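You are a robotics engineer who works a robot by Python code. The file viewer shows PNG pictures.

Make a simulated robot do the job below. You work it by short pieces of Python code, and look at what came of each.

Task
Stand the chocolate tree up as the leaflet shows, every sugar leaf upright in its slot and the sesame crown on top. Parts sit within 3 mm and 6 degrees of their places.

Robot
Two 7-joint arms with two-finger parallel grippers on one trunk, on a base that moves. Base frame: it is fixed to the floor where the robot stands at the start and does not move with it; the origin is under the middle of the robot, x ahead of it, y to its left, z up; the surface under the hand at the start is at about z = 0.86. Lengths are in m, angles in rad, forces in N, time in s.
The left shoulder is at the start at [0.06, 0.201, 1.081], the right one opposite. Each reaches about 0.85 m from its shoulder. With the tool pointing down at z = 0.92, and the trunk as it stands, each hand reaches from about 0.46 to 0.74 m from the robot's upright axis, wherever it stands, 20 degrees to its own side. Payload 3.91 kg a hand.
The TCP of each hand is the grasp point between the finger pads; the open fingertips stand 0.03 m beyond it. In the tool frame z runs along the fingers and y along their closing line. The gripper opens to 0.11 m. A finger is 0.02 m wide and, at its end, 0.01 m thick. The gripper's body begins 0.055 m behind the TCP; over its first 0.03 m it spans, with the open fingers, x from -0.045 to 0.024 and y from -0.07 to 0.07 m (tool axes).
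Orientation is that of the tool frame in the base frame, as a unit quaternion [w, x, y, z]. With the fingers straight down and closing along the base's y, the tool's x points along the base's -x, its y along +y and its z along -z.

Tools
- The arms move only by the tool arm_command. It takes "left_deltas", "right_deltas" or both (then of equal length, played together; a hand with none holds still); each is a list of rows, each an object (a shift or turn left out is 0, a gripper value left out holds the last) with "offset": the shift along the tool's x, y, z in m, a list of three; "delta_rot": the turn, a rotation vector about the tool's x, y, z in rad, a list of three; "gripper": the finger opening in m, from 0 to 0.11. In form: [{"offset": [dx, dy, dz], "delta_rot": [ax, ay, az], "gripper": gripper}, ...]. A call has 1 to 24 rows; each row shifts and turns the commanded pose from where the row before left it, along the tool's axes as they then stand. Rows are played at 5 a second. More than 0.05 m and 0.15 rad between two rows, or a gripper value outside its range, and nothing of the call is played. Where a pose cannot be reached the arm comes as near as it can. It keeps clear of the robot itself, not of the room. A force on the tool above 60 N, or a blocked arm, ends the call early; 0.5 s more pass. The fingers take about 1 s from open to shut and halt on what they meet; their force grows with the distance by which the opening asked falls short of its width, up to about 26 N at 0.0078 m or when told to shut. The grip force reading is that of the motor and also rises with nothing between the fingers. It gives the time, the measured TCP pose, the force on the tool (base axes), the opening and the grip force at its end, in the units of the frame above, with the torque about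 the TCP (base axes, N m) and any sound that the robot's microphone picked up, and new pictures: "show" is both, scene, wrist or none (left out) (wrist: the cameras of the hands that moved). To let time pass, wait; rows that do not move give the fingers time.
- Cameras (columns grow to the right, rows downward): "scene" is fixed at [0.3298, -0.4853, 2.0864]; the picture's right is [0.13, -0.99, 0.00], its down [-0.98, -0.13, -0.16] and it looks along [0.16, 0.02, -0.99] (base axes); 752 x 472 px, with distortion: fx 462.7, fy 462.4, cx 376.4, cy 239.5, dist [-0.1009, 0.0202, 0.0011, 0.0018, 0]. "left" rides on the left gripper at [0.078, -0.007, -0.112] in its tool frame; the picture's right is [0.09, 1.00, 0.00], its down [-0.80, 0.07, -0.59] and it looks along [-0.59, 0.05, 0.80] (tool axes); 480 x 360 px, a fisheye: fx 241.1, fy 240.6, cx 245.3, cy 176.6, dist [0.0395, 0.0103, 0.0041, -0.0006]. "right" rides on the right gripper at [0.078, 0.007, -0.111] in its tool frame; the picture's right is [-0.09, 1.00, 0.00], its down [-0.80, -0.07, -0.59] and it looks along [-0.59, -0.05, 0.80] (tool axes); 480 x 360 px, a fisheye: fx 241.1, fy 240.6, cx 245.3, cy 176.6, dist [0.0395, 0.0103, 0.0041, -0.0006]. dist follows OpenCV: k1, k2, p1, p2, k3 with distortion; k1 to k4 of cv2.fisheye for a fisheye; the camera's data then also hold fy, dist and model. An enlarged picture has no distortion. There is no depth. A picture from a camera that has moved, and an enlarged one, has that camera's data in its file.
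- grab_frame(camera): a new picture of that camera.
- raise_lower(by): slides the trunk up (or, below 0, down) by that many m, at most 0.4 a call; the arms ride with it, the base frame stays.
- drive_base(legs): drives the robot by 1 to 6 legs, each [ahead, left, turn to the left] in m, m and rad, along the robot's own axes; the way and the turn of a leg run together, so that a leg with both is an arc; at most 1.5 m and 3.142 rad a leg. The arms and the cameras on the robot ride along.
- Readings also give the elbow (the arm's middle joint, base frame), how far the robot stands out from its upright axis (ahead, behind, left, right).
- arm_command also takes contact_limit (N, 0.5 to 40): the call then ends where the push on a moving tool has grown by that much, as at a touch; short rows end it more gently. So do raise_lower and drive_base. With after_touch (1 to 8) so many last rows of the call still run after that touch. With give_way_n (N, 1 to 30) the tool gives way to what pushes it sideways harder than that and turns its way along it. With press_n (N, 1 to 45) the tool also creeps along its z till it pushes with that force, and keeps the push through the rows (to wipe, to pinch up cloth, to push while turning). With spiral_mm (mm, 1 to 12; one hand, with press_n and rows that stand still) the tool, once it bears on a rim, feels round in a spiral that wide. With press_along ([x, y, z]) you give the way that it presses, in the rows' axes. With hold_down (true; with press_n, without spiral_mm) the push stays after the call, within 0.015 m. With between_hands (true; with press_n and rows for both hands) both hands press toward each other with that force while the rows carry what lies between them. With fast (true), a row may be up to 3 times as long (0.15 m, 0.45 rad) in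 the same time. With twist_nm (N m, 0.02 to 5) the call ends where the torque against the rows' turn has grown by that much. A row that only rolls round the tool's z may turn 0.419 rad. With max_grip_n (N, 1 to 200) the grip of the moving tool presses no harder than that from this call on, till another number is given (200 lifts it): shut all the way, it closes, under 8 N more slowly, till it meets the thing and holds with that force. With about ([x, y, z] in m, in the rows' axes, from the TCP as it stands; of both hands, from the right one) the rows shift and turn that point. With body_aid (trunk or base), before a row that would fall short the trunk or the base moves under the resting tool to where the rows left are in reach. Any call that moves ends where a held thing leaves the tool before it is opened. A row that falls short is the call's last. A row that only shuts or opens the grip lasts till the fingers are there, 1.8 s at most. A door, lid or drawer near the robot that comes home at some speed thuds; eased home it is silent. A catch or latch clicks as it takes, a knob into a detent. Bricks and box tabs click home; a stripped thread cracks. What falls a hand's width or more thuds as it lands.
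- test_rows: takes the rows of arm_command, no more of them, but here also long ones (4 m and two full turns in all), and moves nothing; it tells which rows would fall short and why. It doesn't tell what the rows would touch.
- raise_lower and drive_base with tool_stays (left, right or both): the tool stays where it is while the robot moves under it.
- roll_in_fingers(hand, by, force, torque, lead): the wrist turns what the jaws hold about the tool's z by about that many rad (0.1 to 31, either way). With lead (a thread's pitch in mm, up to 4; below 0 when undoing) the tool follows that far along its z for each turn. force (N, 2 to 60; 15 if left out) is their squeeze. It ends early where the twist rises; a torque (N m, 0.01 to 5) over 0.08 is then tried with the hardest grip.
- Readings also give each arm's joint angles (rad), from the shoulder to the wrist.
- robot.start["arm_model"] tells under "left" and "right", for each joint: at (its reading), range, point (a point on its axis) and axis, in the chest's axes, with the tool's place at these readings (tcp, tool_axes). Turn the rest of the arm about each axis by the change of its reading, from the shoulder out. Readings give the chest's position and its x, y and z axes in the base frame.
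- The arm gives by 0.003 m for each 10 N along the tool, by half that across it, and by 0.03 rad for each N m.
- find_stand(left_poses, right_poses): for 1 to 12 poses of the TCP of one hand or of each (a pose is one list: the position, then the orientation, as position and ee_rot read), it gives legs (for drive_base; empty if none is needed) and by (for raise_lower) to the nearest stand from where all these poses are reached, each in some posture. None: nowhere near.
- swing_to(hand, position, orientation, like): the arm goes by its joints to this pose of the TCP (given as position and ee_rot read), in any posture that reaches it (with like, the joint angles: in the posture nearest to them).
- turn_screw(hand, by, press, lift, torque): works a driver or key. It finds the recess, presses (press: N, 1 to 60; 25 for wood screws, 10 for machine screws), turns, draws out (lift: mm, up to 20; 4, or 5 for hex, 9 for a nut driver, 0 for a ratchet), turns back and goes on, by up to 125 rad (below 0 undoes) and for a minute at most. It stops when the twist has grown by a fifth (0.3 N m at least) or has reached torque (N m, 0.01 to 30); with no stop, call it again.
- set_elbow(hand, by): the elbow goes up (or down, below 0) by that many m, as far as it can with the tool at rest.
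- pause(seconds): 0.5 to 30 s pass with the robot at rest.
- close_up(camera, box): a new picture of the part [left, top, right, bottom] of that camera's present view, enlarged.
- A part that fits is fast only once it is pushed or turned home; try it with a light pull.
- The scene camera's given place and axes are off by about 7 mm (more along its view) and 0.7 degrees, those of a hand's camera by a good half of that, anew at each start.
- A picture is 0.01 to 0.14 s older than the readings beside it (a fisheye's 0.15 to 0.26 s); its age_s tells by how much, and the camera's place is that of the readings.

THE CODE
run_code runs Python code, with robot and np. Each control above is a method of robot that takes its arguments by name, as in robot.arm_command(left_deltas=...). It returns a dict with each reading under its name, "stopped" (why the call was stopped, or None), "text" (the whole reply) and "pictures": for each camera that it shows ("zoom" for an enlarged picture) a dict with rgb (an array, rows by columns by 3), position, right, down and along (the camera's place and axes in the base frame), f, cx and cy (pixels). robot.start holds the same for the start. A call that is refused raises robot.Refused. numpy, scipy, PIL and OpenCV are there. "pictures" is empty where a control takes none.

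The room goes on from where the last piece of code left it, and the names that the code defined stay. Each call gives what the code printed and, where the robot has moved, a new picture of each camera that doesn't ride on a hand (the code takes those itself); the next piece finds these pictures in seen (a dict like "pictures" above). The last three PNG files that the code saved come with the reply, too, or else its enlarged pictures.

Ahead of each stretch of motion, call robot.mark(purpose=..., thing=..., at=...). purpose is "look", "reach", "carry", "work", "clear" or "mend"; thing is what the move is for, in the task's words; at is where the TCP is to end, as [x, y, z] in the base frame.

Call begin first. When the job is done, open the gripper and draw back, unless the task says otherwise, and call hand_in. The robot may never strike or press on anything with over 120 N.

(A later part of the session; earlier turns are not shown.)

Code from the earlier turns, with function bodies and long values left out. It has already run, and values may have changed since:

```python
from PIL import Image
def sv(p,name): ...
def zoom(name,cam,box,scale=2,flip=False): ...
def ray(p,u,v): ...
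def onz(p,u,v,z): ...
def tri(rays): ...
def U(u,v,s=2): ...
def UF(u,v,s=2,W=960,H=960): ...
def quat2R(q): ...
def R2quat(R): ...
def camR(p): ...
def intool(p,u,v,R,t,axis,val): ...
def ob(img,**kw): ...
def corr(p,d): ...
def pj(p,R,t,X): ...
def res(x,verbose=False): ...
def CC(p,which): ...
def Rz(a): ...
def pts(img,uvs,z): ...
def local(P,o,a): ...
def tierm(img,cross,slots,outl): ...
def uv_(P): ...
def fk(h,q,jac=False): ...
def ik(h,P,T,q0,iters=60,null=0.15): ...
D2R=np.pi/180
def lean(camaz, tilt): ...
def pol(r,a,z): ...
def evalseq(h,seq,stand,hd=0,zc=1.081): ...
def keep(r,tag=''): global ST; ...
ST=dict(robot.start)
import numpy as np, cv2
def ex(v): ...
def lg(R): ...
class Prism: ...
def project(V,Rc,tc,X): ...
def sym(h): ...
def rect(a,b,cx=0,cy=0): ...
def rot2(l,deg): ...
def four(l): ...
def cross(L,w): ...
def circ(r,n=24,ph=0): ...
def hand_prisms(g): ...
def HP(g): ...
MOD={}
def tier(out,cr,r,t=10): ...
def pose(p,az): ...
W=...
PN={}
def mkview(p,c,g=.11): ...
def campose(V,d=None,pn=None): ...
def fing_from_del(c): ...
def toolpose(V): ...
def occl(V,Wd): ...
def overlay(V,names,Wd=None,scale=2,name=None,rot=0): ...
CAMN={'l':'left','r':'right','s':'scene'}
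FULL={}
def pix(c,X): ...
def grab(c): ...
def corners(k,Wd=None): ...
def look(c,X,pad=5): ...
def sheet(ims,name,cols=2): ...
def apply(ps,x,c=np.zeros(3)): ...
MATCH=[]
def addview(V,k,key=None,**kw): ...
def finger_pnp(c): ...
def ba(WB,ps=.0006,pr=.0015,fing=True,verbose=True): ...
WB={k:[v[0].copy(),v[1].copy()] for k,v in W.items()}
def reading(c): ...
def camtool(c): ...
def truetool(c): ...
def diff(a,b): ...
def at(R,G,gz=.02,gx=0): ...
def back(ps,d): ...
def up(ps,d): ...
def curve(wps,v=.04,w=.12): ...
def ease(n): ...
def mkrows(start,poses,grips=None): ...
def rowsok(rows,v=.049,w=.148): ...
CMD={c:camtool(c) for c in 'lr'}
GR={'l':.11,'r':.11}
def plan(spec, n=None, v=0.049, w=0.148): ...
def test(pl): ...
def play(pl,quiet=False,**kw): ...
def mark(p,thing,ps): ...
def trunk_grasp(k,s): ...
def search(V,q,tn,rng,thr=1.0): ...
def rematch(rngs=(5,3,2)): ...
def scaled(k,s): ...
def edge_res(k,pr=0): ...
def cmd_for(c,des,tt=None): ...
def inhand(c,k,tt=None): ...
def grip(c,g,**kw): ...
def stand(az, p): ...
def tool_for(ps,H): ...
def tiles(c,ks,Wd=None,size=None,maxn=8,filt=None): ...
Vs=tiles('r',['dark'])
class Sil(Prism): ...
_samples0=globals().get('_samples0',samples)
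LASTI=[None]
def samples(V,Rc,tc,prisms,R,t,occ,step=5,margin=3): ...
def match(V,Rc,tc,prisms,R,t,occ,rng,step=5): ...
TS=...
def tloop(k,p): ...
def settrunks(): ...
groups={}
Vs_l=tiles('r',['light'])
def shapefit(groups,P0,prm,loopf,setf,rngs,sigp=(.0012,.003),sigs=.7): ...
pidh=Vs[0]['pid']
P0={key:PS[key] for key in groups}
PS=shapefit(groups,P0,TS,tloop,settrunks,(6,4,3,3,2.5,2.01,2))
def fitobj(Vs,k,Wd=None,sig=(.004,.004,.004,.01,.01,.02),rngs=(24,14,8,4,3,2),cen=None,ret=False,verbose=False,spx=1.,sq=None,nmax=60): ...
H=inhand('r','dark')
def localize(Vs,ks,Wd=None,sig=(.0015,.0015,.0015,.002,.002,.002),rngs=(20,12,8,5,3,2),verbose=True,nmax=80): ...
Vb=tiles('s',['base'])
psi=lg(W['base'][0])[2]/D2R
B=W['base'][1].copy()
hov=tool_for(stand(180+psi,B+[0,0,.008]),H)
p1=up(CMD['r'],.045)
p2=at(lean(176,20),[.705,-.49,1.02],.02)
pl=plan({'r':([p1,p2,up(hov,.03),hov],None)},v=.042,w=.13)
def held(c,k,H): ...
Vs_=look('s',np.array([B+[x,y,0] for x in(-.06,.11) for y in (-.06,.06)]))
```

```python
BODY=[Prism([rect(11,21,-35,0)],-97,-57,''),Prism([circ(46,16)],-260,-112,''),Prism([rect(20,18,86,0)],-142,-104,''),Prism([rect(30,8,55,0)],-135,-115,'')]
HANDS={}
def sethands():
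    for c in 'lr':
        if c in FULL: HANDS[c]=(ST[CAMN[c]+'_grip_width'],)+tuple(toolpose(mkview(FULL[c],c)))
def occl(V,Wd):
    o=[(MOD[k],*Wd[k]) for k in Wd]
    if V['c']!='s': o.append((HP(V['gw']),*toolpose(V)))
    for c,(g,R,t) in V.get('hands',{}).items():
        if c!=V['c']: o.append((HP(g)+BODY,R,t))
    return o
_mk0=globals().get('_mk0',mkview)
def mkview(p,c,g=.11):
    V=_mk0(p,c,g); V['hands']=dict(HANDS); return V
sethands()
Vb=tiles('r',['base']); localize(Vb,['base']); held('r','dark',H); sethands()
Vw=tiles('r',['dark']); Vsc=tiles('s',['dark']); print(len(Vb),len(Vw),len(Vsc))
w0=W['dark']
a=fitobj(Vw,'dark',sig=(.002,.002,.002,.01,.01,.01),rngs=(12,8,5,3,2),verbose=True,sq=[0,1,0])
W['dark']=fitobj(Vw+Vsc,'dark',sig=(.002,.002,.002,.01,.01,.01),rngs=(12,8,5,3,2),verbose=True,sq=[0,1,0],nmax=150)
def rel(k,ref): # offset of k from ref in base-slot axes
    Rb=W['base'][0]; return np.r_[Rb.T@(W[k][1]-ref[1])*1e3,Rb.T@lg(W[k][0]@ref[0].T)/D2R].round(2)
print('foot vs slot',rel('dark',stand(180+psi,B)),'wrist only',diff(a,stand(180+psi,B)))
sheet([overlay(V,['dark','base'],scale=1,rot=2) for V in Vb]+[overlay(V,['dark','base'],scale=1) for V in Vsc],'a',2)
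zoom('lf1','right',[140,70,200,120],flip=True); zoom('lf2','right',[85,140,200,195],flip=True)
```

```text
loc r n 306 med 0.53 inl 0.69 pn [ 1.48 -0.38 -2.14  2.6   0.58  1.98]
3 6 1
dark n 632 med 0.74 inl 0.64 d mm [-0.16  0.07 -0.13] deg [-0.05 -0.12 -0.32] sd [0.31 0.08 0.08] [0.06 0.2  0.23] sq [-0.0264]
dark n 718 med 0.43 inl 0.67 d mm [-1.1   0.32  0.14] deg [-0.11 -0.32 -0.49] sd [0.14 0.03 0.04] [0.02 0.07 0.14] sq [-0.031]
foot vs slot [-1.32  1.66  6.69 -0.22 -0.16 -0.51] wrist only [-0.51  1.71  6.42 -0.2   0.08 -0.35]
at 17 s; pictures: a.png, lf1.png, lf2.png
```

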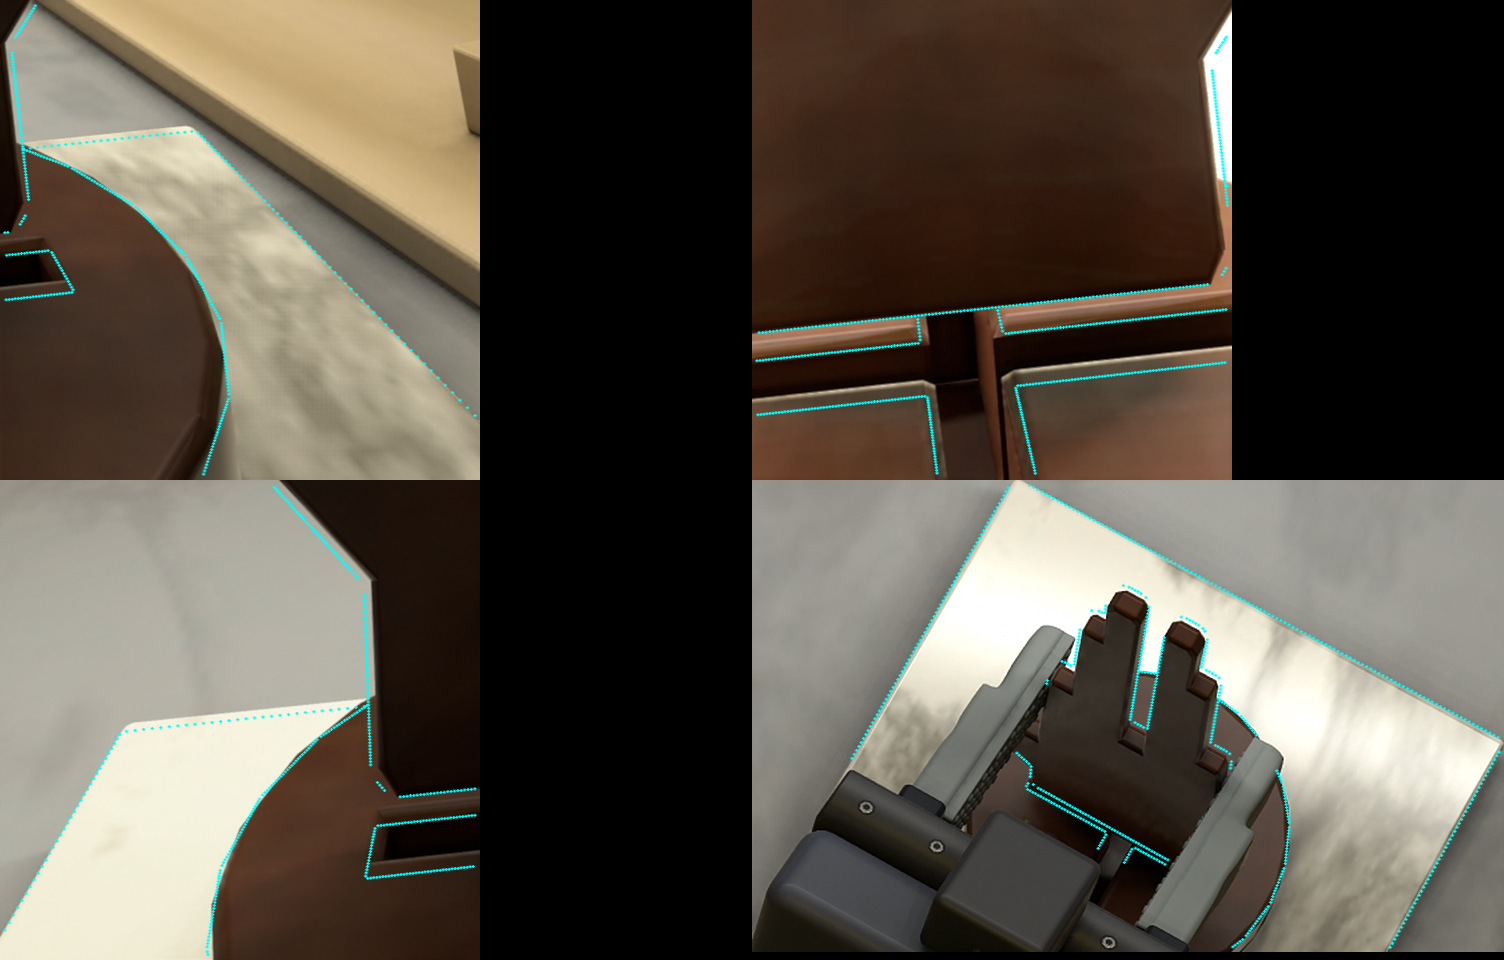

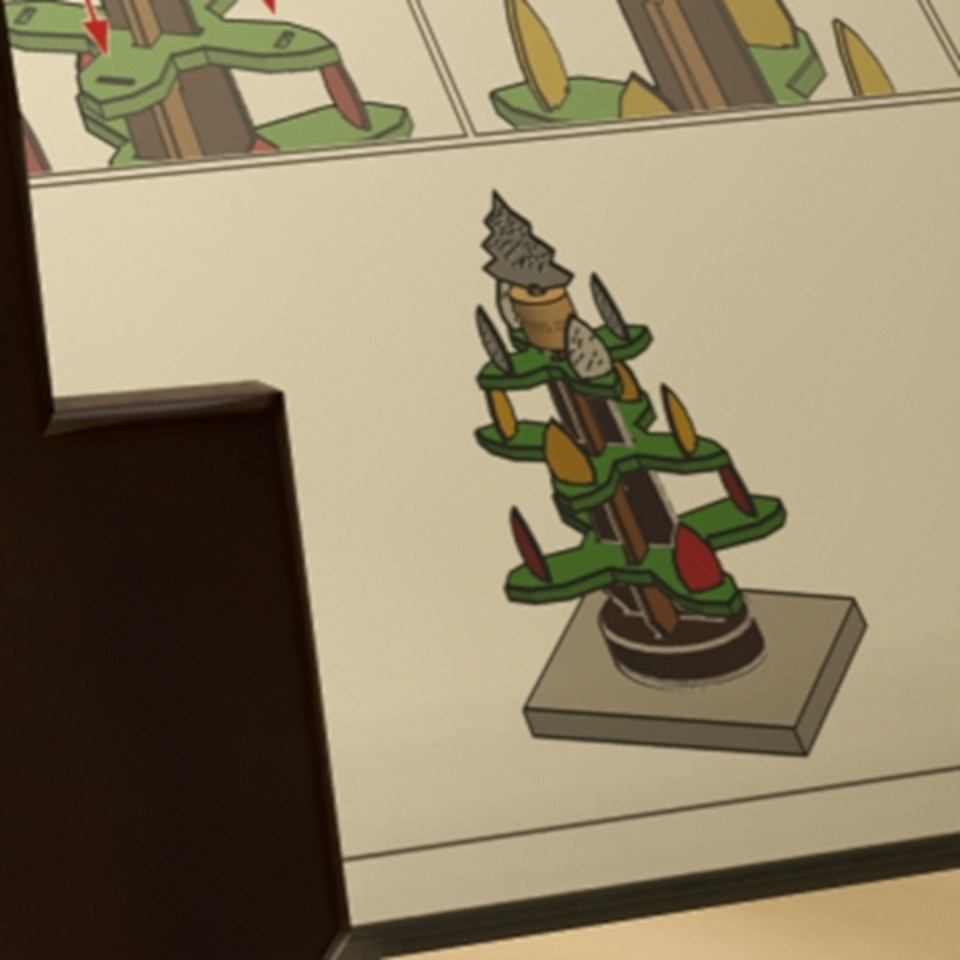

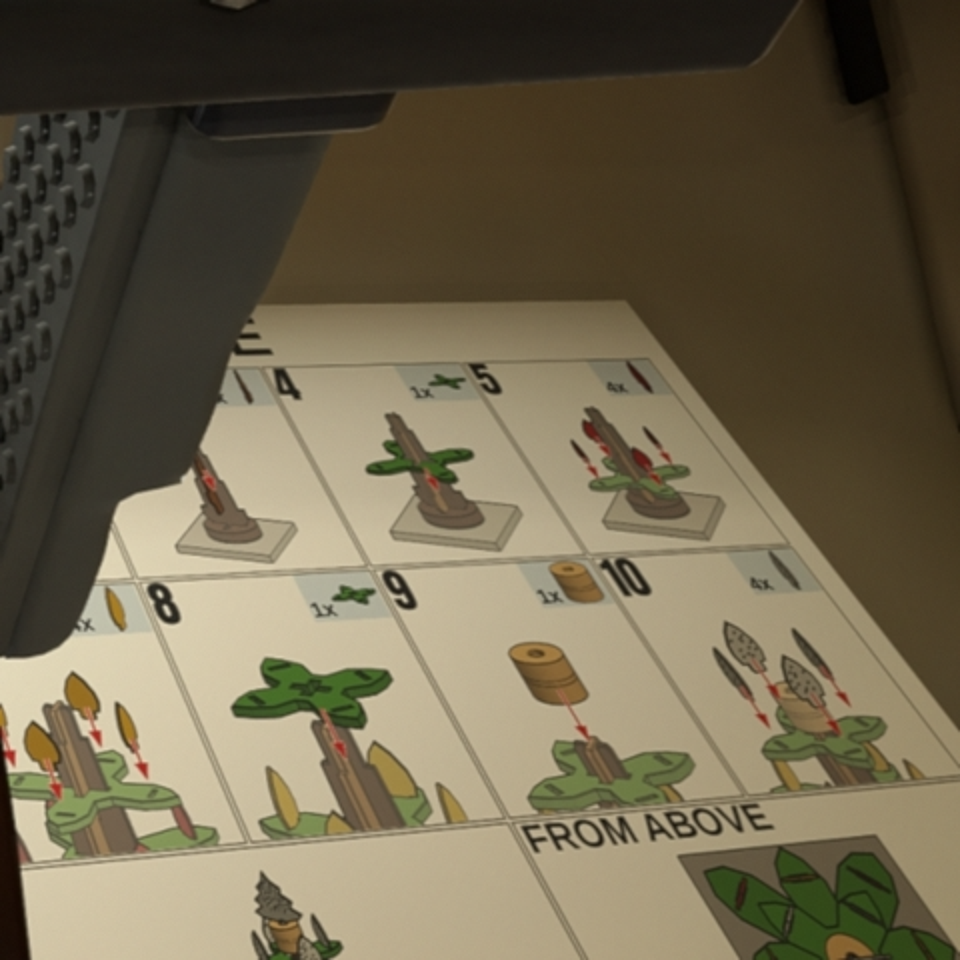

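```python
def sil(s,V,Rc,tc,R,t,step,margin):
    R,t=R@s.R,t+R@s.t; C=(tc-t)@R; P=[];D=[];I=[];N=[]; sid=0
    for li,l in enumerate(s.loops):
        area=np.sum(l[:,0]*np.roll(l[:,1],-1)-l[:,1]*np.roll(l[:,0],-1))
        for i in range(len(l)):
            a,b=np.r_[l[i],(s.z0+s.z1)/2],np.r_[l[(i+1)%len(l)],(s.z0+s.z1)/2]; sid+=1; A,B_=R@a+t,R@b+t
            if min((A-tc)@Rc[:,2],(B_-tc)@Rc[:,2])<.02: continue
            q=project(V,Rc,tc,np.array([A,B_])); L=np.linalg.norm(q[1]-q[0]); Lm=np.linalg.norm(b-a); mg=max(margin/max(L,1e-6),(s.b+.0001)/Lm)
            if mg>.45: continue
            n=int(min(max(1,L*(1-2*mg)/step),300)); f=mg+(1-2*mg)*(np.arange(n)+.5)/n; d=(b-a)/Lm
            no=np.array([d[1],-d[0],0])*np.sign(area)*(-1 if li else 1); h=(s.z1-s.z0)/2; ez=np.array([0,0,1.])
            cand=np.array([ez*(h-s.b),-ez*(h-s.b),ez*h-no*s.b,-ez*h-no*s.b]); X=a+f[:,None]*(b-a); m=np.cross(d,C-X); m/=np.linalg.norm(m,axis=1)[:,None]
            for sg in (1,-1):
                j=(sg*m@cand.T).argmax(1); Y=X+cand[j]; ok=np.ones(n,bool)
                if getattr(s,'toponly',False): ok=(j%2==0)
                P.append(Y[ok]); N.append((sg*m)[ok]); D.append(np.tile(d,(ok.sum(),1))); I.append(np.c_[np.full(n,sid-1),f,1-2*(j%2),np.full(n,getattr(s,'idx',0)),np.zeros(n)][ok])
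    if not P: return np.zeros((0,3)),np.zeros((0,3)),np.zeros((0,5))
    P,D,I,N=map(np.vstack,(P,D,I,N)); Q=P+N*.0006; far=Q+(Q-C)/np.linalg.norm(Q-C,axis=1)[:,None]*getattr(s,'far',.25)
    ok=~s.hitfine(C,far)
    return P[ok]@s.R.T+s.t,D[ok]@s.R.T,I[ok]
Sil.sil=sil
def S_(loops,z0,z1,b,far=.25,toponly=False,**kw):
    s=Sil(loops,z0,z1,b,**kw); s.far=far; s.toponly=toponly; return s
def build(spec):
    o=[S_(**d) for d in spec]
    for i,s in enumerate(o): s.idx=i
    return o
def wts(V,Rc,tc,Wp,w,r,rng):
    sp=np.sqrt(.5**2+(.00015*V['f']/np.linalg.norm(Wp-tc,axis=1))**2); sc=np.maximum(sp,rng/3); return w/sc/np.sqrt(1+(r/sc)**2)
def vr(V,rng): return max(2,rng*(V['f']/1450 if V['c']!='s' else .4*V['f']/2700))
def shapefit(groups,P0,prm,specf,rngs,free=None,sigp=(.0012,.003),sigs=.7,verbose=True):
    keys=list(groups); names=free or list(prm); x=np.zeros(len(names)+6*len(keys)); p0=dict(prm); ns=len(names); cen=np.zeros(3); ks={k[1] for k in keys}
    for ir,rng in enumerate(rngs):
        for j,n in enumerate(names): prm[n]=p0[n]+x[j]
        for k in ks: MOD[k]=build(specf(k,prm))
        A=[];b=[]
        for gi,key in enumerate(keys):
            k=key[1]; y=x[ns+6*gi:ns+6*gi+6]; ps=apply(P0[key],y,cen); rows=[];rs=[];ws=[]; s0=specf(k,prm); s1=[specf(k,{**prm,n:prm[n]+1}) for n in names]
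            for V in groups[key]:
                Rc,tc=campose(V); rg=vr(V,rng); P,e,n_,w=match(V,Rc,tc,MOD[k],*ps,occl(V,{k:ps}),rg); I=LASTI[0]
                if not len(P): continue
                f=lambda P,ps:((project(V,Rc,tc,P@ps[0].T+ps[1])-e)*n_).sum(1); r=f(P,ps); J=np.zeros((len(P),len(x))); si=I[:,0].astype(int); fr=I[:,1:2]
                for j,n in enumerate(names):
                    dP=np.zeros_like(P)
                    for pi,(d0,d1) in enumerate(zip(s0,s1[j])):
                        m=I[:,3]==pi; dl=[np.array(l1,float)-np.array(l0,float) for l0,l1 in zip(d0['loops'],d1['loops'])]; da=np.vstack(dl); db=np.vstack([np.roll(q,-1,0) for q in dl])
                        dP[m]=np.c_[da[si[m]]*(1-fr[m])+db[si[m]]*fr[m],np.where(I[m,2]>0,d1['z1']-d0['z1'],d1['z0']-d0['z0'])]@MOD[k][pi].R.T/1000
                    J[:,j]=(f(P+dP*.01,ps)-r)/.01
                for j in range(6): J[:,ns+6*gi+j]=(f(P,apply(P0[key],y+1e-6*np.eye(6)[j],cen))-r)/1e-6
                rows.append(J);rs.append(r);ws.append(wts(V,Rc,tc,P@ps[0].T+ps[1],w,r,rg))
            r=np.concatenate(rs); w=np.concatenate(ws)*min(1,np.sqrt(60/len(r))); A.append(np.vstack(rows)*w[:,None]); b.append(r*w)
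            if ir==len(rngs)-1 and verbose: print(key,len(r),'med %.2f'%np.median(np.abs(r)),(y*1e3).round(1))
        sg=np.r_[[sigs]*ns,([sigp[0]]*3+[sigp[1]]*3)*len(keys)]
        x=x-np.linalg.lstsq(np.vstack(A+[np.diag(1/sg)]),np.concatenate(b+[x/sg]),rcond=None)[0]
    for j,n in enumerate(names): prm[n]=round(float(p0[n]+x[j]),2)
    for k in ks: MOD[k]=build(specf(k,prm))
    print(prm); return {key:apply(P0[key],x[ns+6*gi:ns+6*gi+6],cen) for gi,key in enumerate(keys)}
BS=dict(a=85,h=24,r=48,L=30.8,w=3.4)
def bspec(k,p): return [dict(loops=[rect(p['a'],p['a'])],z0=-p['h']-16,z1=-p['h'],b=1.0,toponly=True),dict(loops=[circ(p['r'],24,0),cross(p['L'],p['w'])],z0=-p['h'],z1=0,b=1.1,far=.003,toponly=True)]
def tspec(k,p): return [dict(loops=[tloop(k,p)],z0=-p['T'],z1=p['T'],b=.9)]
gb={}
for m in MATCH:
    if m[1]=='base': gb.setdefault((m[0]['pid'],'base'),[]).append(m[0])
PN[Vb[0]['pid']]=PN[Vb[0]['pid']]+np.array([0,0,-.0008,0,0,0])
gb[(Vb[0]['pid'],'base')]=Vb
PB=shapefit(gb,{k:W['base'] for k in gb},BS,bspec,(20,16,12,10,8,6,5,4))
PS=shapefit(groups,PS,TS,tspec,(10,8,6,5,4),free=[k for k in TS if k!='ed'],verbose=False)
sheet([overlay(V,['base'],{**W,'base':PB[(V['pid'],'base')]},scale=1,rot=2) for V in Vb]+[overlay(V,['base'],{'base':PB[(V['pid'],'base')]},scale=1) for V in gb[(5,'base')]],'a',2)
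```

```text
(1, 'base') 387 med 0.17 [ 0.2  0.1 -0.2 -0.1  0.3 -0.9]
(2, 'base') 230 med 0.19 [ 0.1 -0.   0.1  0.  -1.4 -1. ]
(3, 'base') 119 med 0.10 [ 0.  -0.1  0.2 -0.  -0.5 -1.5]
(0, 'base') 256 med 0.18 [ 0.1  0.1  0.2 -0.3 -1.6 -0.5]
(4, 'base') 155 med 0.10 [-0.1 -0.1  0.5 -0.3 -1.3 -0.6]
(5, 'base') 248 med 0.18 [ 0.2 -0.4  0.5  1.9  0.3 -2.4]
(9, 'base') 554 med 0.13 [ 1.1 -0.2 -0.2  0.5  1.1 -0.5]
{'a': 84.61, 'h': 23.84, 'r': 48.04, 'L': 30.81, 'w': 3.47}
{'fw': 29.56, 'fh': 20.47, 'ww': 39.65, 'wh': 31.58, 's1': 53.82, 'a0': 29.01, 'a1': 26.84, 's2': 119.06, 'b0': 20.03, 'b1': 18.98, 's3': 179.5, 'c': 12.89, 'L': 211.63, 'sw': 3.42, 'ed': 99.0, 'el': 100.23, 'T': 3.19}
at 17 s; pictures: a.png
```

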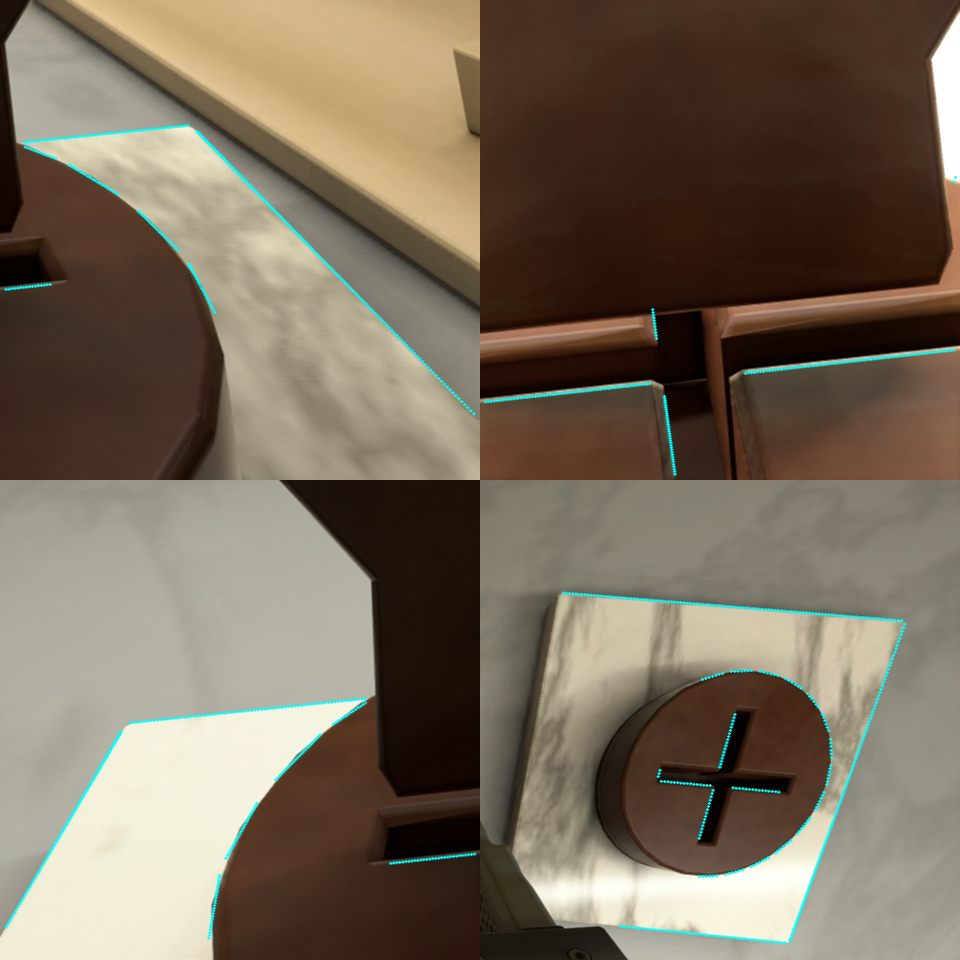

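```python
def fitobj(Vs,k,Wd=None,sig=(.004,.004,.004,.01,.01,.02),rngs=(30,20,12,8,5,4),cen=None,ret=False,verbose=True,sq=None,nmax=40):
    Wd=dict(Wd or W); ps0=Wd[k]; n_=6 if sq is None else 7; x=np.zeros(n_); sig=np.array(list(sig)+[.03]*(n_-6))
    if cen is None: cen=np.mean([a for pr in MOD[k] for a,b in pr.segs()],0)
    def pz(x):
        R,t=apply(ps0,x,cen)
        if sq is not None: a=np.array(sq,float); R=R@(np.eye(3)+x[6]*np.outer(a,a))
        return [R,t]
    for rng in rngs:
        Wd[k]=apply(ps0,x,cen); M=[]; cnt={}
        for V in Vs:
            Rc,tc=campose(V); P,D=samples(V,Rc,tc,MOD[k],*Wd[k],occl(V,Wd))
            if not len(P): continue
            R,t=pz(x); q=project(V,Rc,tc,P@R.T+t); tn=project(V,Rc,tc,(P+D*1e-4)@R.T+t)-q; tn/=np.linalg.norm(tn,axis=1)[:,None]
            e,n,w=search(V,q,tn,vr(V,rng)); j=w>0; M.append((V,Rc,tc,P[j],e[j],n[j],w[j])); cnt[V['pid']]=cnt.get(V['pid'],0)+j.sum()
        def rr(x):
            R,t=pz(x); return [((project(V,Rc,tc,P@R.T+t)-e)*n).sum(1) for V,Rc,tc,P,e,n,w in M]
        for it in range(5):
            rl=rr(x); r0=np.concatenate(rl); J=np.array([(np.concatenate(rr(x+1e-6*np.eye(n_)[i]))-r0)/1e-6 for i in range(n_)]).T
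            w=np.concatenate([wts(V,Rc,tc,P@Wd[k][0].T+Wd[k][1],w_,r,vr(V,rng))*min(1,np.sqrt(nmax/max(1,cnt[V['pid']]))) for (V,Rc,tc,P,e,n,w_),r in zip(M,rl)])
            A=np.vstack([J*w[:,None],np.diag(1/sig)]); x=x+np.linalg.lstsq(A,-np.r_[r0*w,x/sig],rcond=None)[0]
    rl=rr(x); sd=np.sqrt(np.diag(np.linalg.inv(A.T@A)))
    if verbose:
        st={}
        for m,r in zip(M,rl): st.setdefault(m[0]['c'],[]).append(r)
        print(k,{c:(len(np.concatenate(v)),round(float(np.median(np.abs(np.concatenate(v)))),2)) for c,v in st.items()},'d',(x[:3]*1e3).round(2),(x[3:6]/D2R).round(2),'sd',(sd[:3]*1e3).round(2),(sd[3:6]/D2R).round(2),x[6:].round(3) if sq is not None else '')
    return (apply(ps0,x,cen),M) if ret else apply(ps0,x,cen)
def localize(Vs,ks,Wd=None,sig=(.0015,.0015,.0015,.002,.002,.002),rngs=(30,20,12,8,5,4),verbose=True,nmax=60):
    Wd=Wd or W; pid=Vs[0]['pid']; x=PN.get(pid,np.zeros(6)).copy(); sig=np.array(sig)
    for rng in rngs:
        PN[pid]=x; M=[(V,k)+match(V,*campose(V),MOD[k],*Wd[k],occl(V,Wd),vr(V,rng)) for V in Vs for k in ks]; M=[m for m in M if len(m[2])]; N=sum(len(m[2]) for m in M)
        rr=lambda x:[((project(V,*campose(V,None,x),P@Wd[k][0].T+Wd[k][1])-e)*n).sum(1) for V,k,P,e,n,w in M]
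        for it in range(5):
            rl=rr(x); r0=np.concatenate(rl); J=np.array([(np.concatenate(rr(x+1e-6*np.eye(6)[i]))-r0)/1e-6 for i in range(6)]).T
            w=np.concatenate([wts(V,*campose(V),P@Wd[k][0].T+Wd[k][1],w_,r,vr(V,rng)) for (V,k,P,e,n,w_),r in zip(M,rl)])*min(1,np.sqrt(nmax/N))
            A=np.vstack([J*w[:,None],np.diag(1/sig)]); x=x+np.linalg.lstsq(A,-np.r_[r0*w,x/sig],rcond=None)[0]
    PN[pid]=x; r0=np.concatenate(rr(x))
    if verbose: print('loc',Vs[0]['c'],'n',N,'med %.2f'%np.median(np.abs(r0)),'pn',(x*1e3).round(2),'sd',(1e3*np.sqrt(np.diag(np.linalg.inv(A.T@A)))).round(2))
W['base']=PB[(1,'base')]; W['base'][0]=Rz(lg(W['base'][0])[2]); psi=lg(W['base'][0])[2]/D2R; B=W['base'][1].copy(); print(psi,B)
localize(Vb,['base']); held('r','dark',H); sethands()
a=fitobj(Vw,'dark',sig=(.002,.002,.002,.01,.01,.01),sq=[0,1,0]); W['dark']=a; print('wrist only',rel('dark',stand(180+psi,B)))
W['dark']=fitobj(Vw+Vsc,'dark',sig=(.002,.002,.002,.01,.01,.01),sq=[0,1,0]); print('both',rel('dark',stand(180+psi,B)))
sheet([overlay(V,['dark','base'],scale=2) for V in Vsc],'a',1)
```

```text
-9.67323882421249 [ 0.7131 -0.3637  0.8978]
loc r n 536 med 0.13 pn [ 0.48  0.13 -3.09  1.93 -0.34  1.24] sd [0.11 0.17 0.15 0.58 0.63 0.84]
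dark {'r': (655, 0.57)} d [-0.14  0.08  0.05] [-0.    0.14 -0.35] sd [0.41 0.1  0.09] [0.07 0.23 0.26] [-0.03]
wrist only [-2.49  1.66  6.07 -0.23  0.25 -0.37]
dark {'r': (653, 1.14), 's': (119, 0.49)} d [-0.74 -0.06  0.01] [ 0.12 -0.36 -0.13] sd [0.08 0.03 0.06] [0.03 0.04 0.2 ] [-0.032]
both [-2.53  1.84  6.08 -0.05 -0.08 -0.5 ]
at 17 s; pictures: a.png
```

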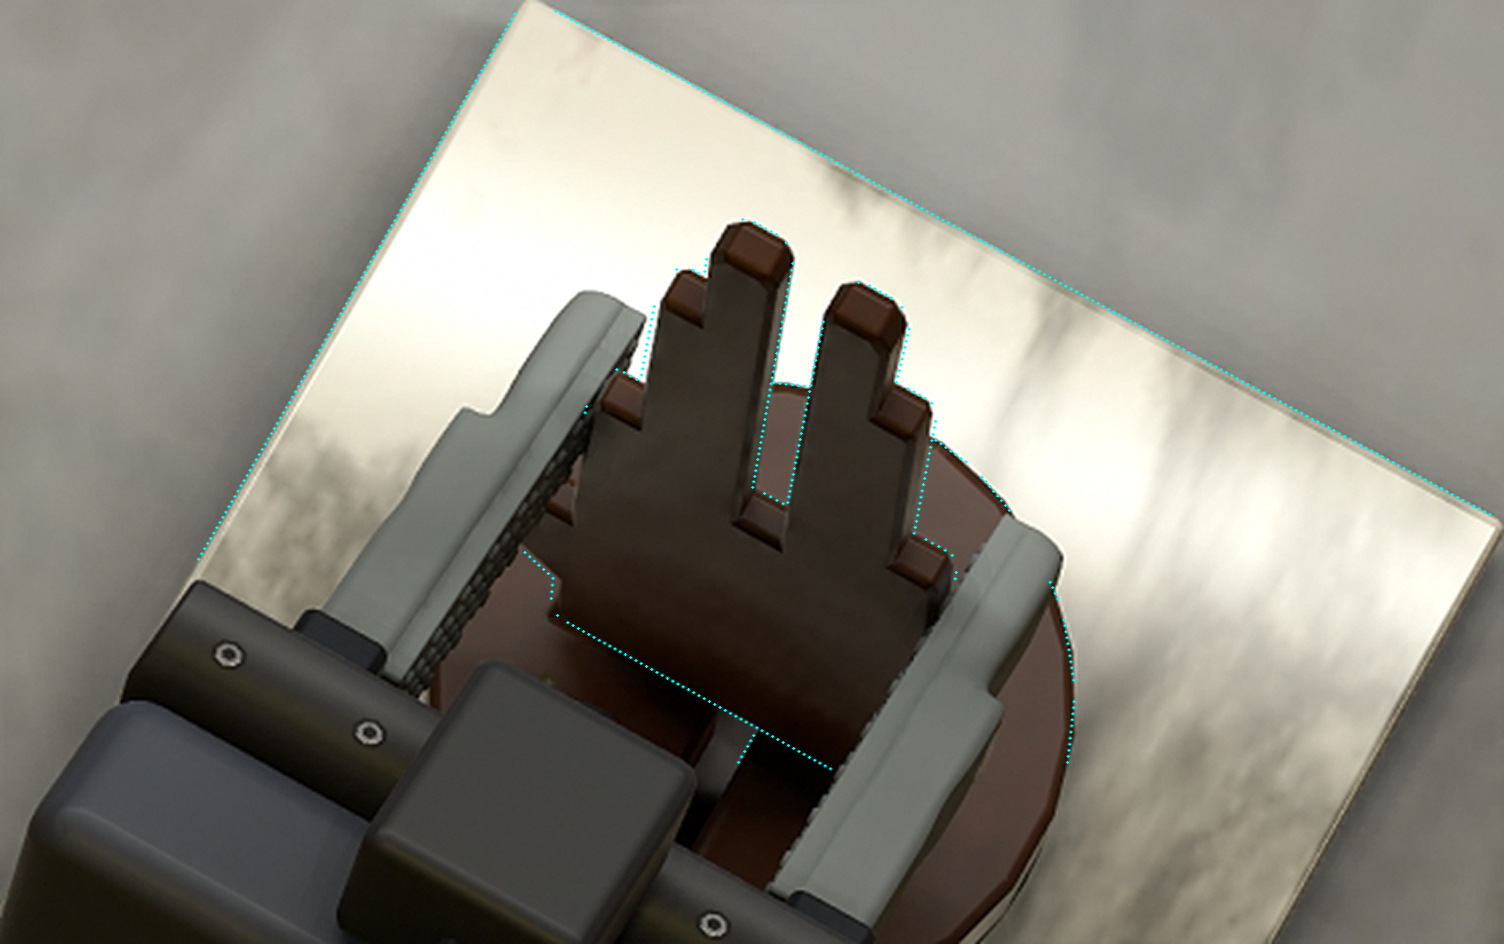

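```python
_play0=globals().get('_play0',play)
def play(pl,**kw):
    n=len(next(iter(pl.values()))[0]); k=int(np.ceil(n/24)); m=int(np.ceil(n/k))
    for i in range(0,n,m):
        r=keep(robot.arm_command(**{CAMN[c]+'_deltas':o[0][i:i+m] for c,o in pl.items()},**kw))
        if r['stopped']: break
    for c,o in pl.items():
        h=CAMN[c]; ct=camtool(c); CMD[c]=ct if r['stopped'] else o[1][-1]
        if o[2] is not None: GR[c]=float(o[2][-1])
        print(h,'t',r['time_s'],'err',diff(ct,o[1][-1]),'F',r[h+'_ft_force'],'M',r[h+'_moment'],'g',r[h+'_grip_width'],r[h+'_grasp_force'],'q',np.round(r[h+'_joint angles'],2),'cz',r['chest position'][2])
    extra=[l for l in r['text'].split('\n') if not l.startswith(('time_s','left_','right_','trunk travel','robot x','stands out','chest','left joints','right joints'))]
    if r['stopped'] or extra: print('STOP',r['stopped'],extra)
    grab('s'); sethands(); return r
def moved(c,cur,ref):
    E=ref[0]@cur[0].T; return [E@CMD[c][0],ref[1]+E@(CMD[c][1]-cur[1])]
def line(c,tgt,n,grips=None):
    a=CMD[c]; rv=lg(tgt[0]@a[0].T); ps=[[ex(rv*s)@a[0],a[1]+s*(tgt[1]-a[1])] for s in np.arange(1,n+1)/n]; return {c:(mkrows(a,ps,grips),ps,grips)}
H=inhand('r','dark'); print(H[1])
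r=play(line('r',moved('r',W['dark'],stand(180+psi,B+[0,0,.0025])),2))
def measure(c,k,H,static,sq=None,scene=True,sig=(.001,.001,.001,.005,.005,.005),filt=None):
    held(c,k,H); Vb=tiles(c,static,filt=filt); localize(Vb,static); held(c,k,H); sethands()
    Vw=tiles(c,[k]); Vs=tiles('s',[k]) if scene else []
    W[k]=fitobj(Vw+Vs,k,sig=sig,sq=sq,rngs=(20,12,8,5,4)); return Vb,Vw,Vs
Vb,Vw,Vsc=measure('r','dark',H,['base'],sq=[0,1,0]); print(rel('dark',stand(180+psi,B)))
sheet([overlay(V,['dark','base'],scale=1,rot=2) for V in Vb]+[overlay(V,['dark','base'],scale=1) for V in Vsc],'a',2)
```

```text
[0.0878 0.0005 0.0592]
right t 17.4 err [-2.59  2.11 -0.07 -0.47  0.15  0.04] F [-0.7, 0.5, -1.4] M [0.0, 0.03, -0.01] g 0.0537 16.5 q [-1.24  0.91 -0.69  2.14 -2.04  0.65  2.83] cz 1.0815
loc r n 545 med 0.15 pn [ 1.61  0.17 -2.42  1.81 -1.02 -2.27] sd [0.11 0.17 0.14 0.6  0.66 0.85]
dark {'r': (650, 0.89), 's': (119, 0.27)} d [-0.01  0.05  0.06] [-0.04 -0.07 -0.01] sd [0.07 0.03 0.06] [0.03 0.04 0.15] [-0.031]
[ 0.33 -0.47  2.54 -0.21 -0.16 -0.03]
at 17 s; pictures: scene, a.png
```

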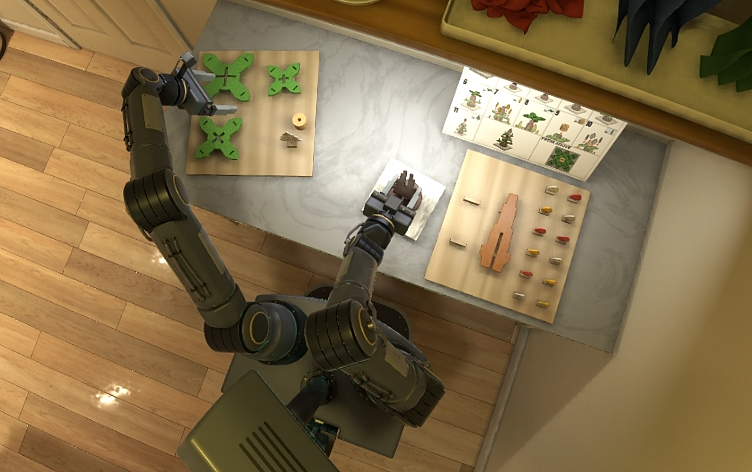

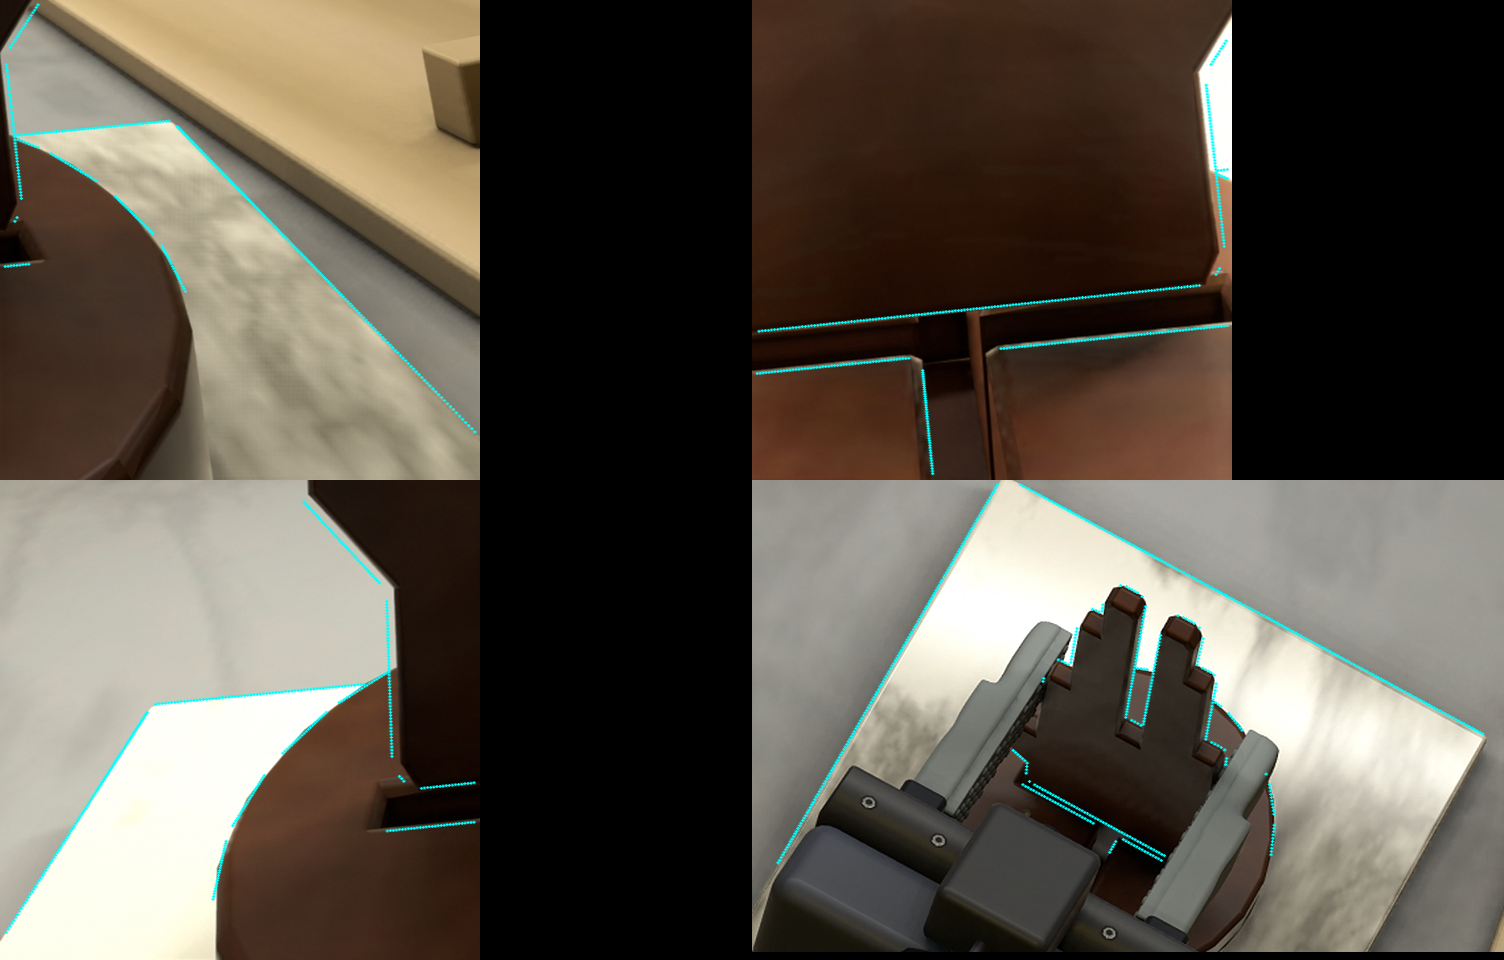

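```python
def descend(c,cur,ref,zs,**kw):
    ps=[moved(c,cur,up(ref,z/1000)) for z in zs]; return play({c:(mkrows(CMD[c],ps),ps,None)},**kw),ps
cmd0=CMD['r']
r,ps=descend('r',W['dark'],stand(180+psi,B),[1.6,.6,-.4,-1.6,-3.5,-6.5,-10,-13.5,-16.5,-18.3,-19.3,-20.1,-20.8,-21.5,-22.2,-23,-24],contact_limit=3)
held('r','dark',H); print(rel('dark',stand(180+psi,B)))
Image.fromarray(FULL['r']['rgb'][::-1,::-1]).resize((960,720)).save('a.png')
```

```text
right t 20.6 err [-1.91  0.2   5.26 -0.69  0.02 -0.15] F [0.2, -0.3, -0.9] M [-0.02, 0.0, -0.04] g 0.0537 16.2 q [-1.11  0.92 -0.54  2.14 -2.08  0.78  2.84] cz 1.0812
STOP stopped in row 14 (right hand): the force on the tool changed by as much as was asked; the commanded pose now lies on the row's line, as far along as the tool got ["stopped in row 14 (right hand): the force on the tool changed by as much as was asked; the commanded pose now lies on the row's line, as far along as the tool got"]
[ -0.42  -2.41 -16.37  -0.28  -0.06  -0.04]
at 21 s; pictures: scene, a.png
```

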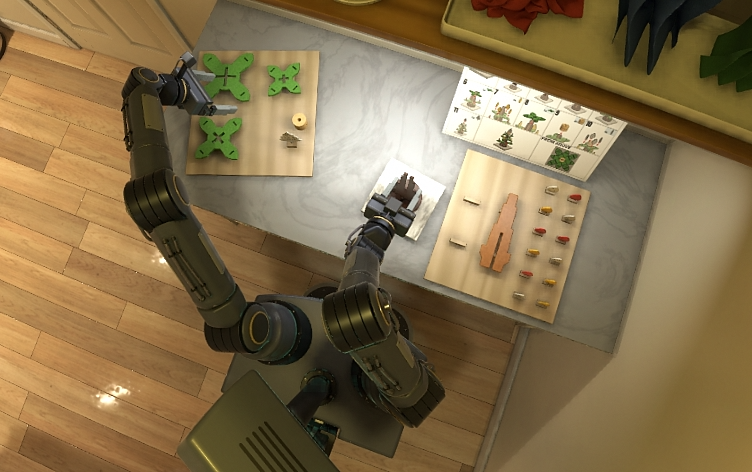

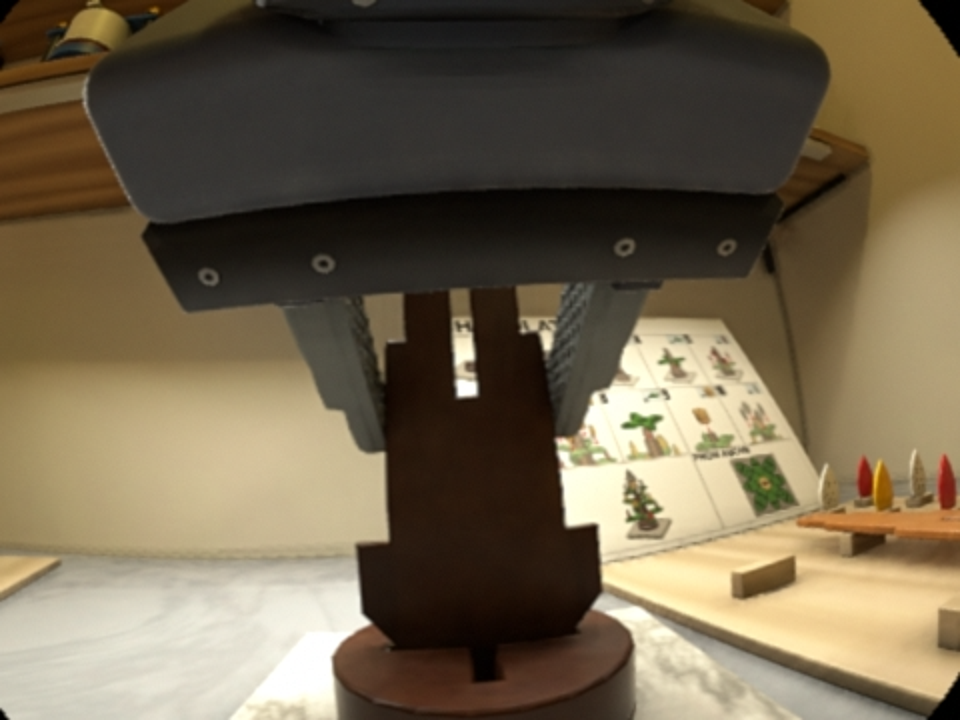

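```python
Vb,Vw,Vsc=measure('r','dark',H,['base'],sq=[0,1,0]); e=rel('dark',stand(180+psi,B)); print(e)
V=look('r',np.array([B+W['base'][0]@[0,y,z] for y in (-.05,.05) for z in (-.01,.03)])); overlay(V,[],name='a',rot=2)
```

```text
loc r n 684 med 0.18 pn [ 0.06  0.49 -2.73  2.96 -0.82  2.68] sd [0.13 0.16 0.14 0.66 0.78 0.9 ]
dark {'r': (542, 1.01), 's': (90, 0.48)} d [ 1.39 -0.22 -0.27] [ 0.11  0.46 -0.22] sd [0.09 0.03 0.07] [0.03 0.06 0.18] [-0.024]
[  0.04  -1.19 -19.34  -0.07   0.4   -0.11]
at 21 s; pictures: a.png
```

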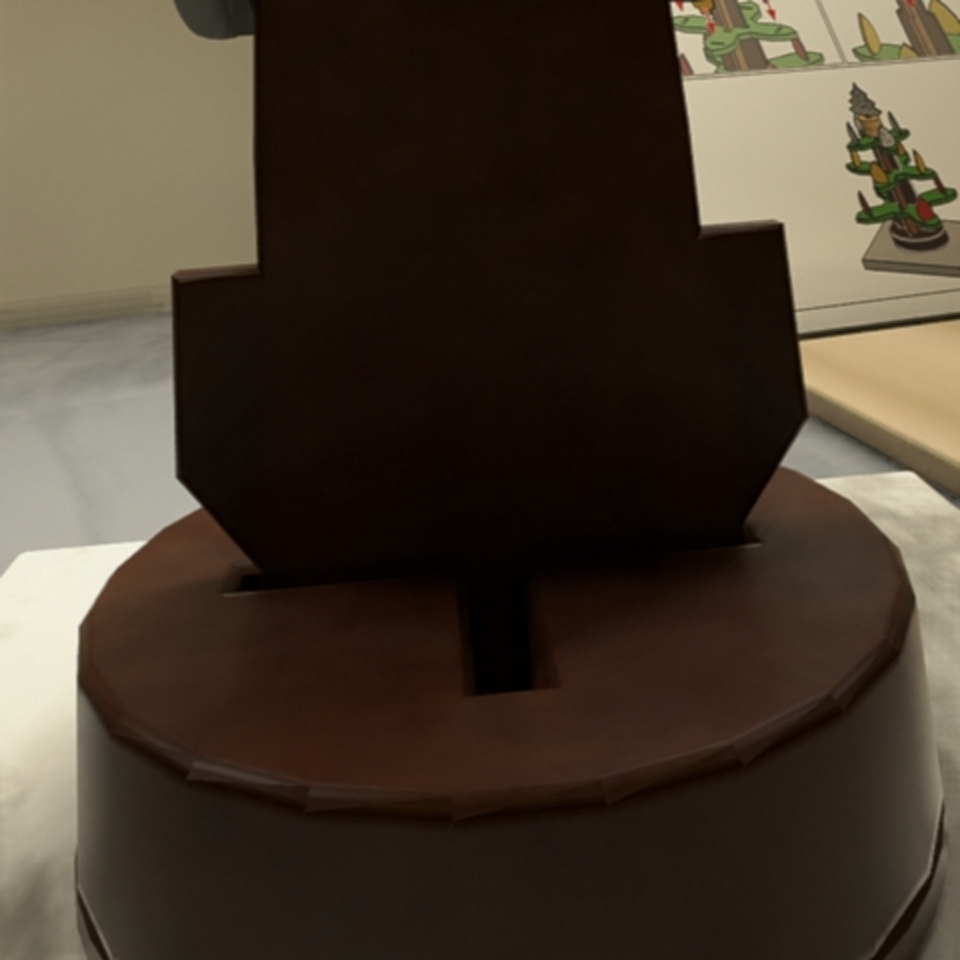

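```python
CMD['r']=ps[10]
H=inhand('r','dark')
ref=stand(180+psi,B+[0,0,-.0202]); cur=[ref[0]@ex([0,0,0]),W['dark'][1]]
r=play(line('r',moved('r',cur,ref),2))
Vb,Vw,Vsc=measure('r','dark',H,['base'],sq=[0,1,0]); e=rel('dark',stand(180+psi,B)); print(e)
```

```text
right t 21.2 err [-3.31 -0.69  0.64 -0.51 -0.17 -0.1 ] F [-1.3, 0.0, 4.2] M [0.04, -0.05, 0.06] g 0.0537 16.0 q [-1.1   0.92 -0.54  2.14 -2.09  0.78  2.85] cz 1.0813
loc r n 680 med 0.14 pn [ 0.26  0.21 -2.16  1.41 -1.28  1.74] sd [0.13 0.16 0.15 0.67 0.79 0.9 ]
dark {'r': (537, 0.77), 's': (88, 0.4)} d [ 0.1   0.02 -0.12] [-0.04 -0.08 -0.11] sd [0.09 0.03 0.07] [0.03 0.06 0.18] [-0.024]
[ -0.38  -1.25 -19.5    0.02   0.12  -0.22]
at 21 s; pictures: scene, 173_zoom.png, 174_zoom.png, 175_zoom.png
```

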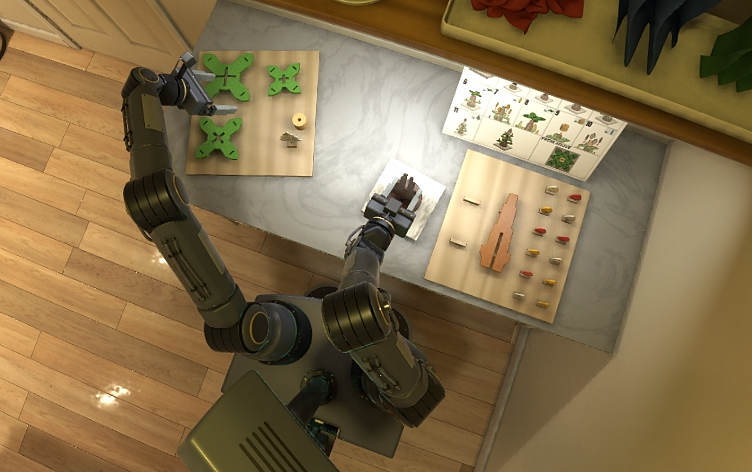

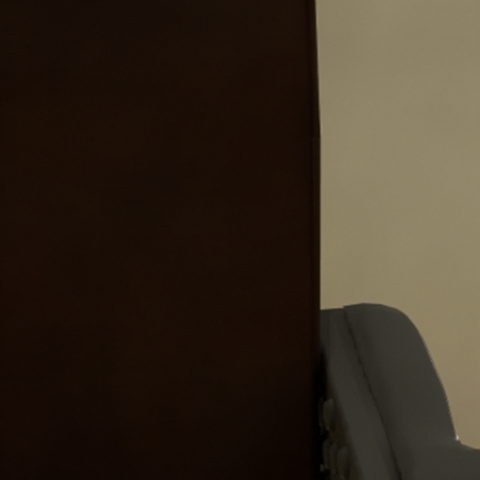

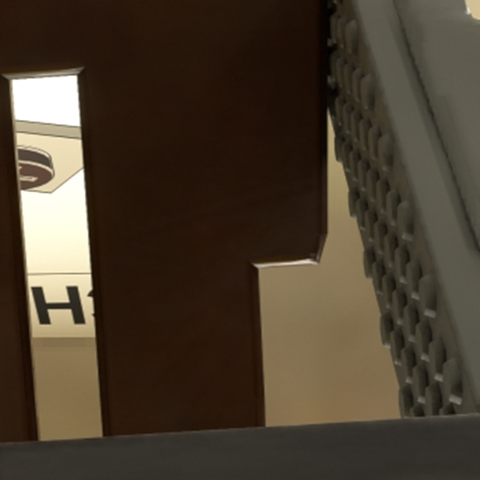

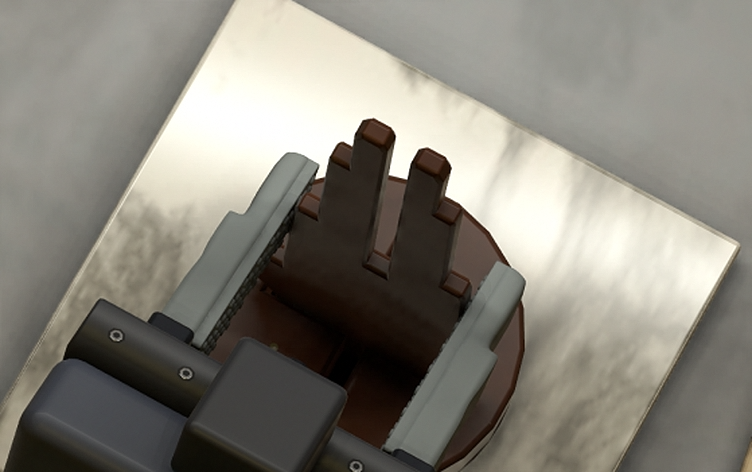

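```python
_=np.zeros((8,8,3),np.uint8)
r=play(line('r',[CMD['r'][0],CMD['r'][1]+W['base'][0]@[.0003,.0007,.0011]],1))
Vb,Vw,Vsc=measure('r','dark',H,['base'],sq=[0,1,0]); e=rel('dark',stand(180+psi,B)); print(e)
V=look('r',np.array([B+W['base'][0]@[0,y,z] for y in (-.04,.04) for z in (-.01,.02)])); overlay(V,[],name='a',rot=2,scale=1)
```

```text
right t 21.6 err [-3.74  0.34  0.11 -0.69 -0.07 -0.21] F [-0.8, -0.9, 2.1] M [-0.05, 0.0, -0.04] g 0.0537 16.9 q [-1.11  0.92 -0.54  2.14 -2.08  0.78  2.84] cz 1.0813
loc r n 684 med 0.20 pn [ 0.39 -1.24 -2.98  2.56 -3.47  2.22] sd [0.14 0.17 0.15 0.7  0.82 0.92]
dark {'r': (540, 0.78), 's': (90, 0.28)} d [0.53 0.05 0.08] [-0.12  0.3   0.01] sd [0.09 0.03 0.07] [0.03 0.06 0.18] [-0.023]
[ -0.6   -1.39 -19.29  -0.22   0.44  -0.19]
at 22 s; pictures: scene, a.png
```

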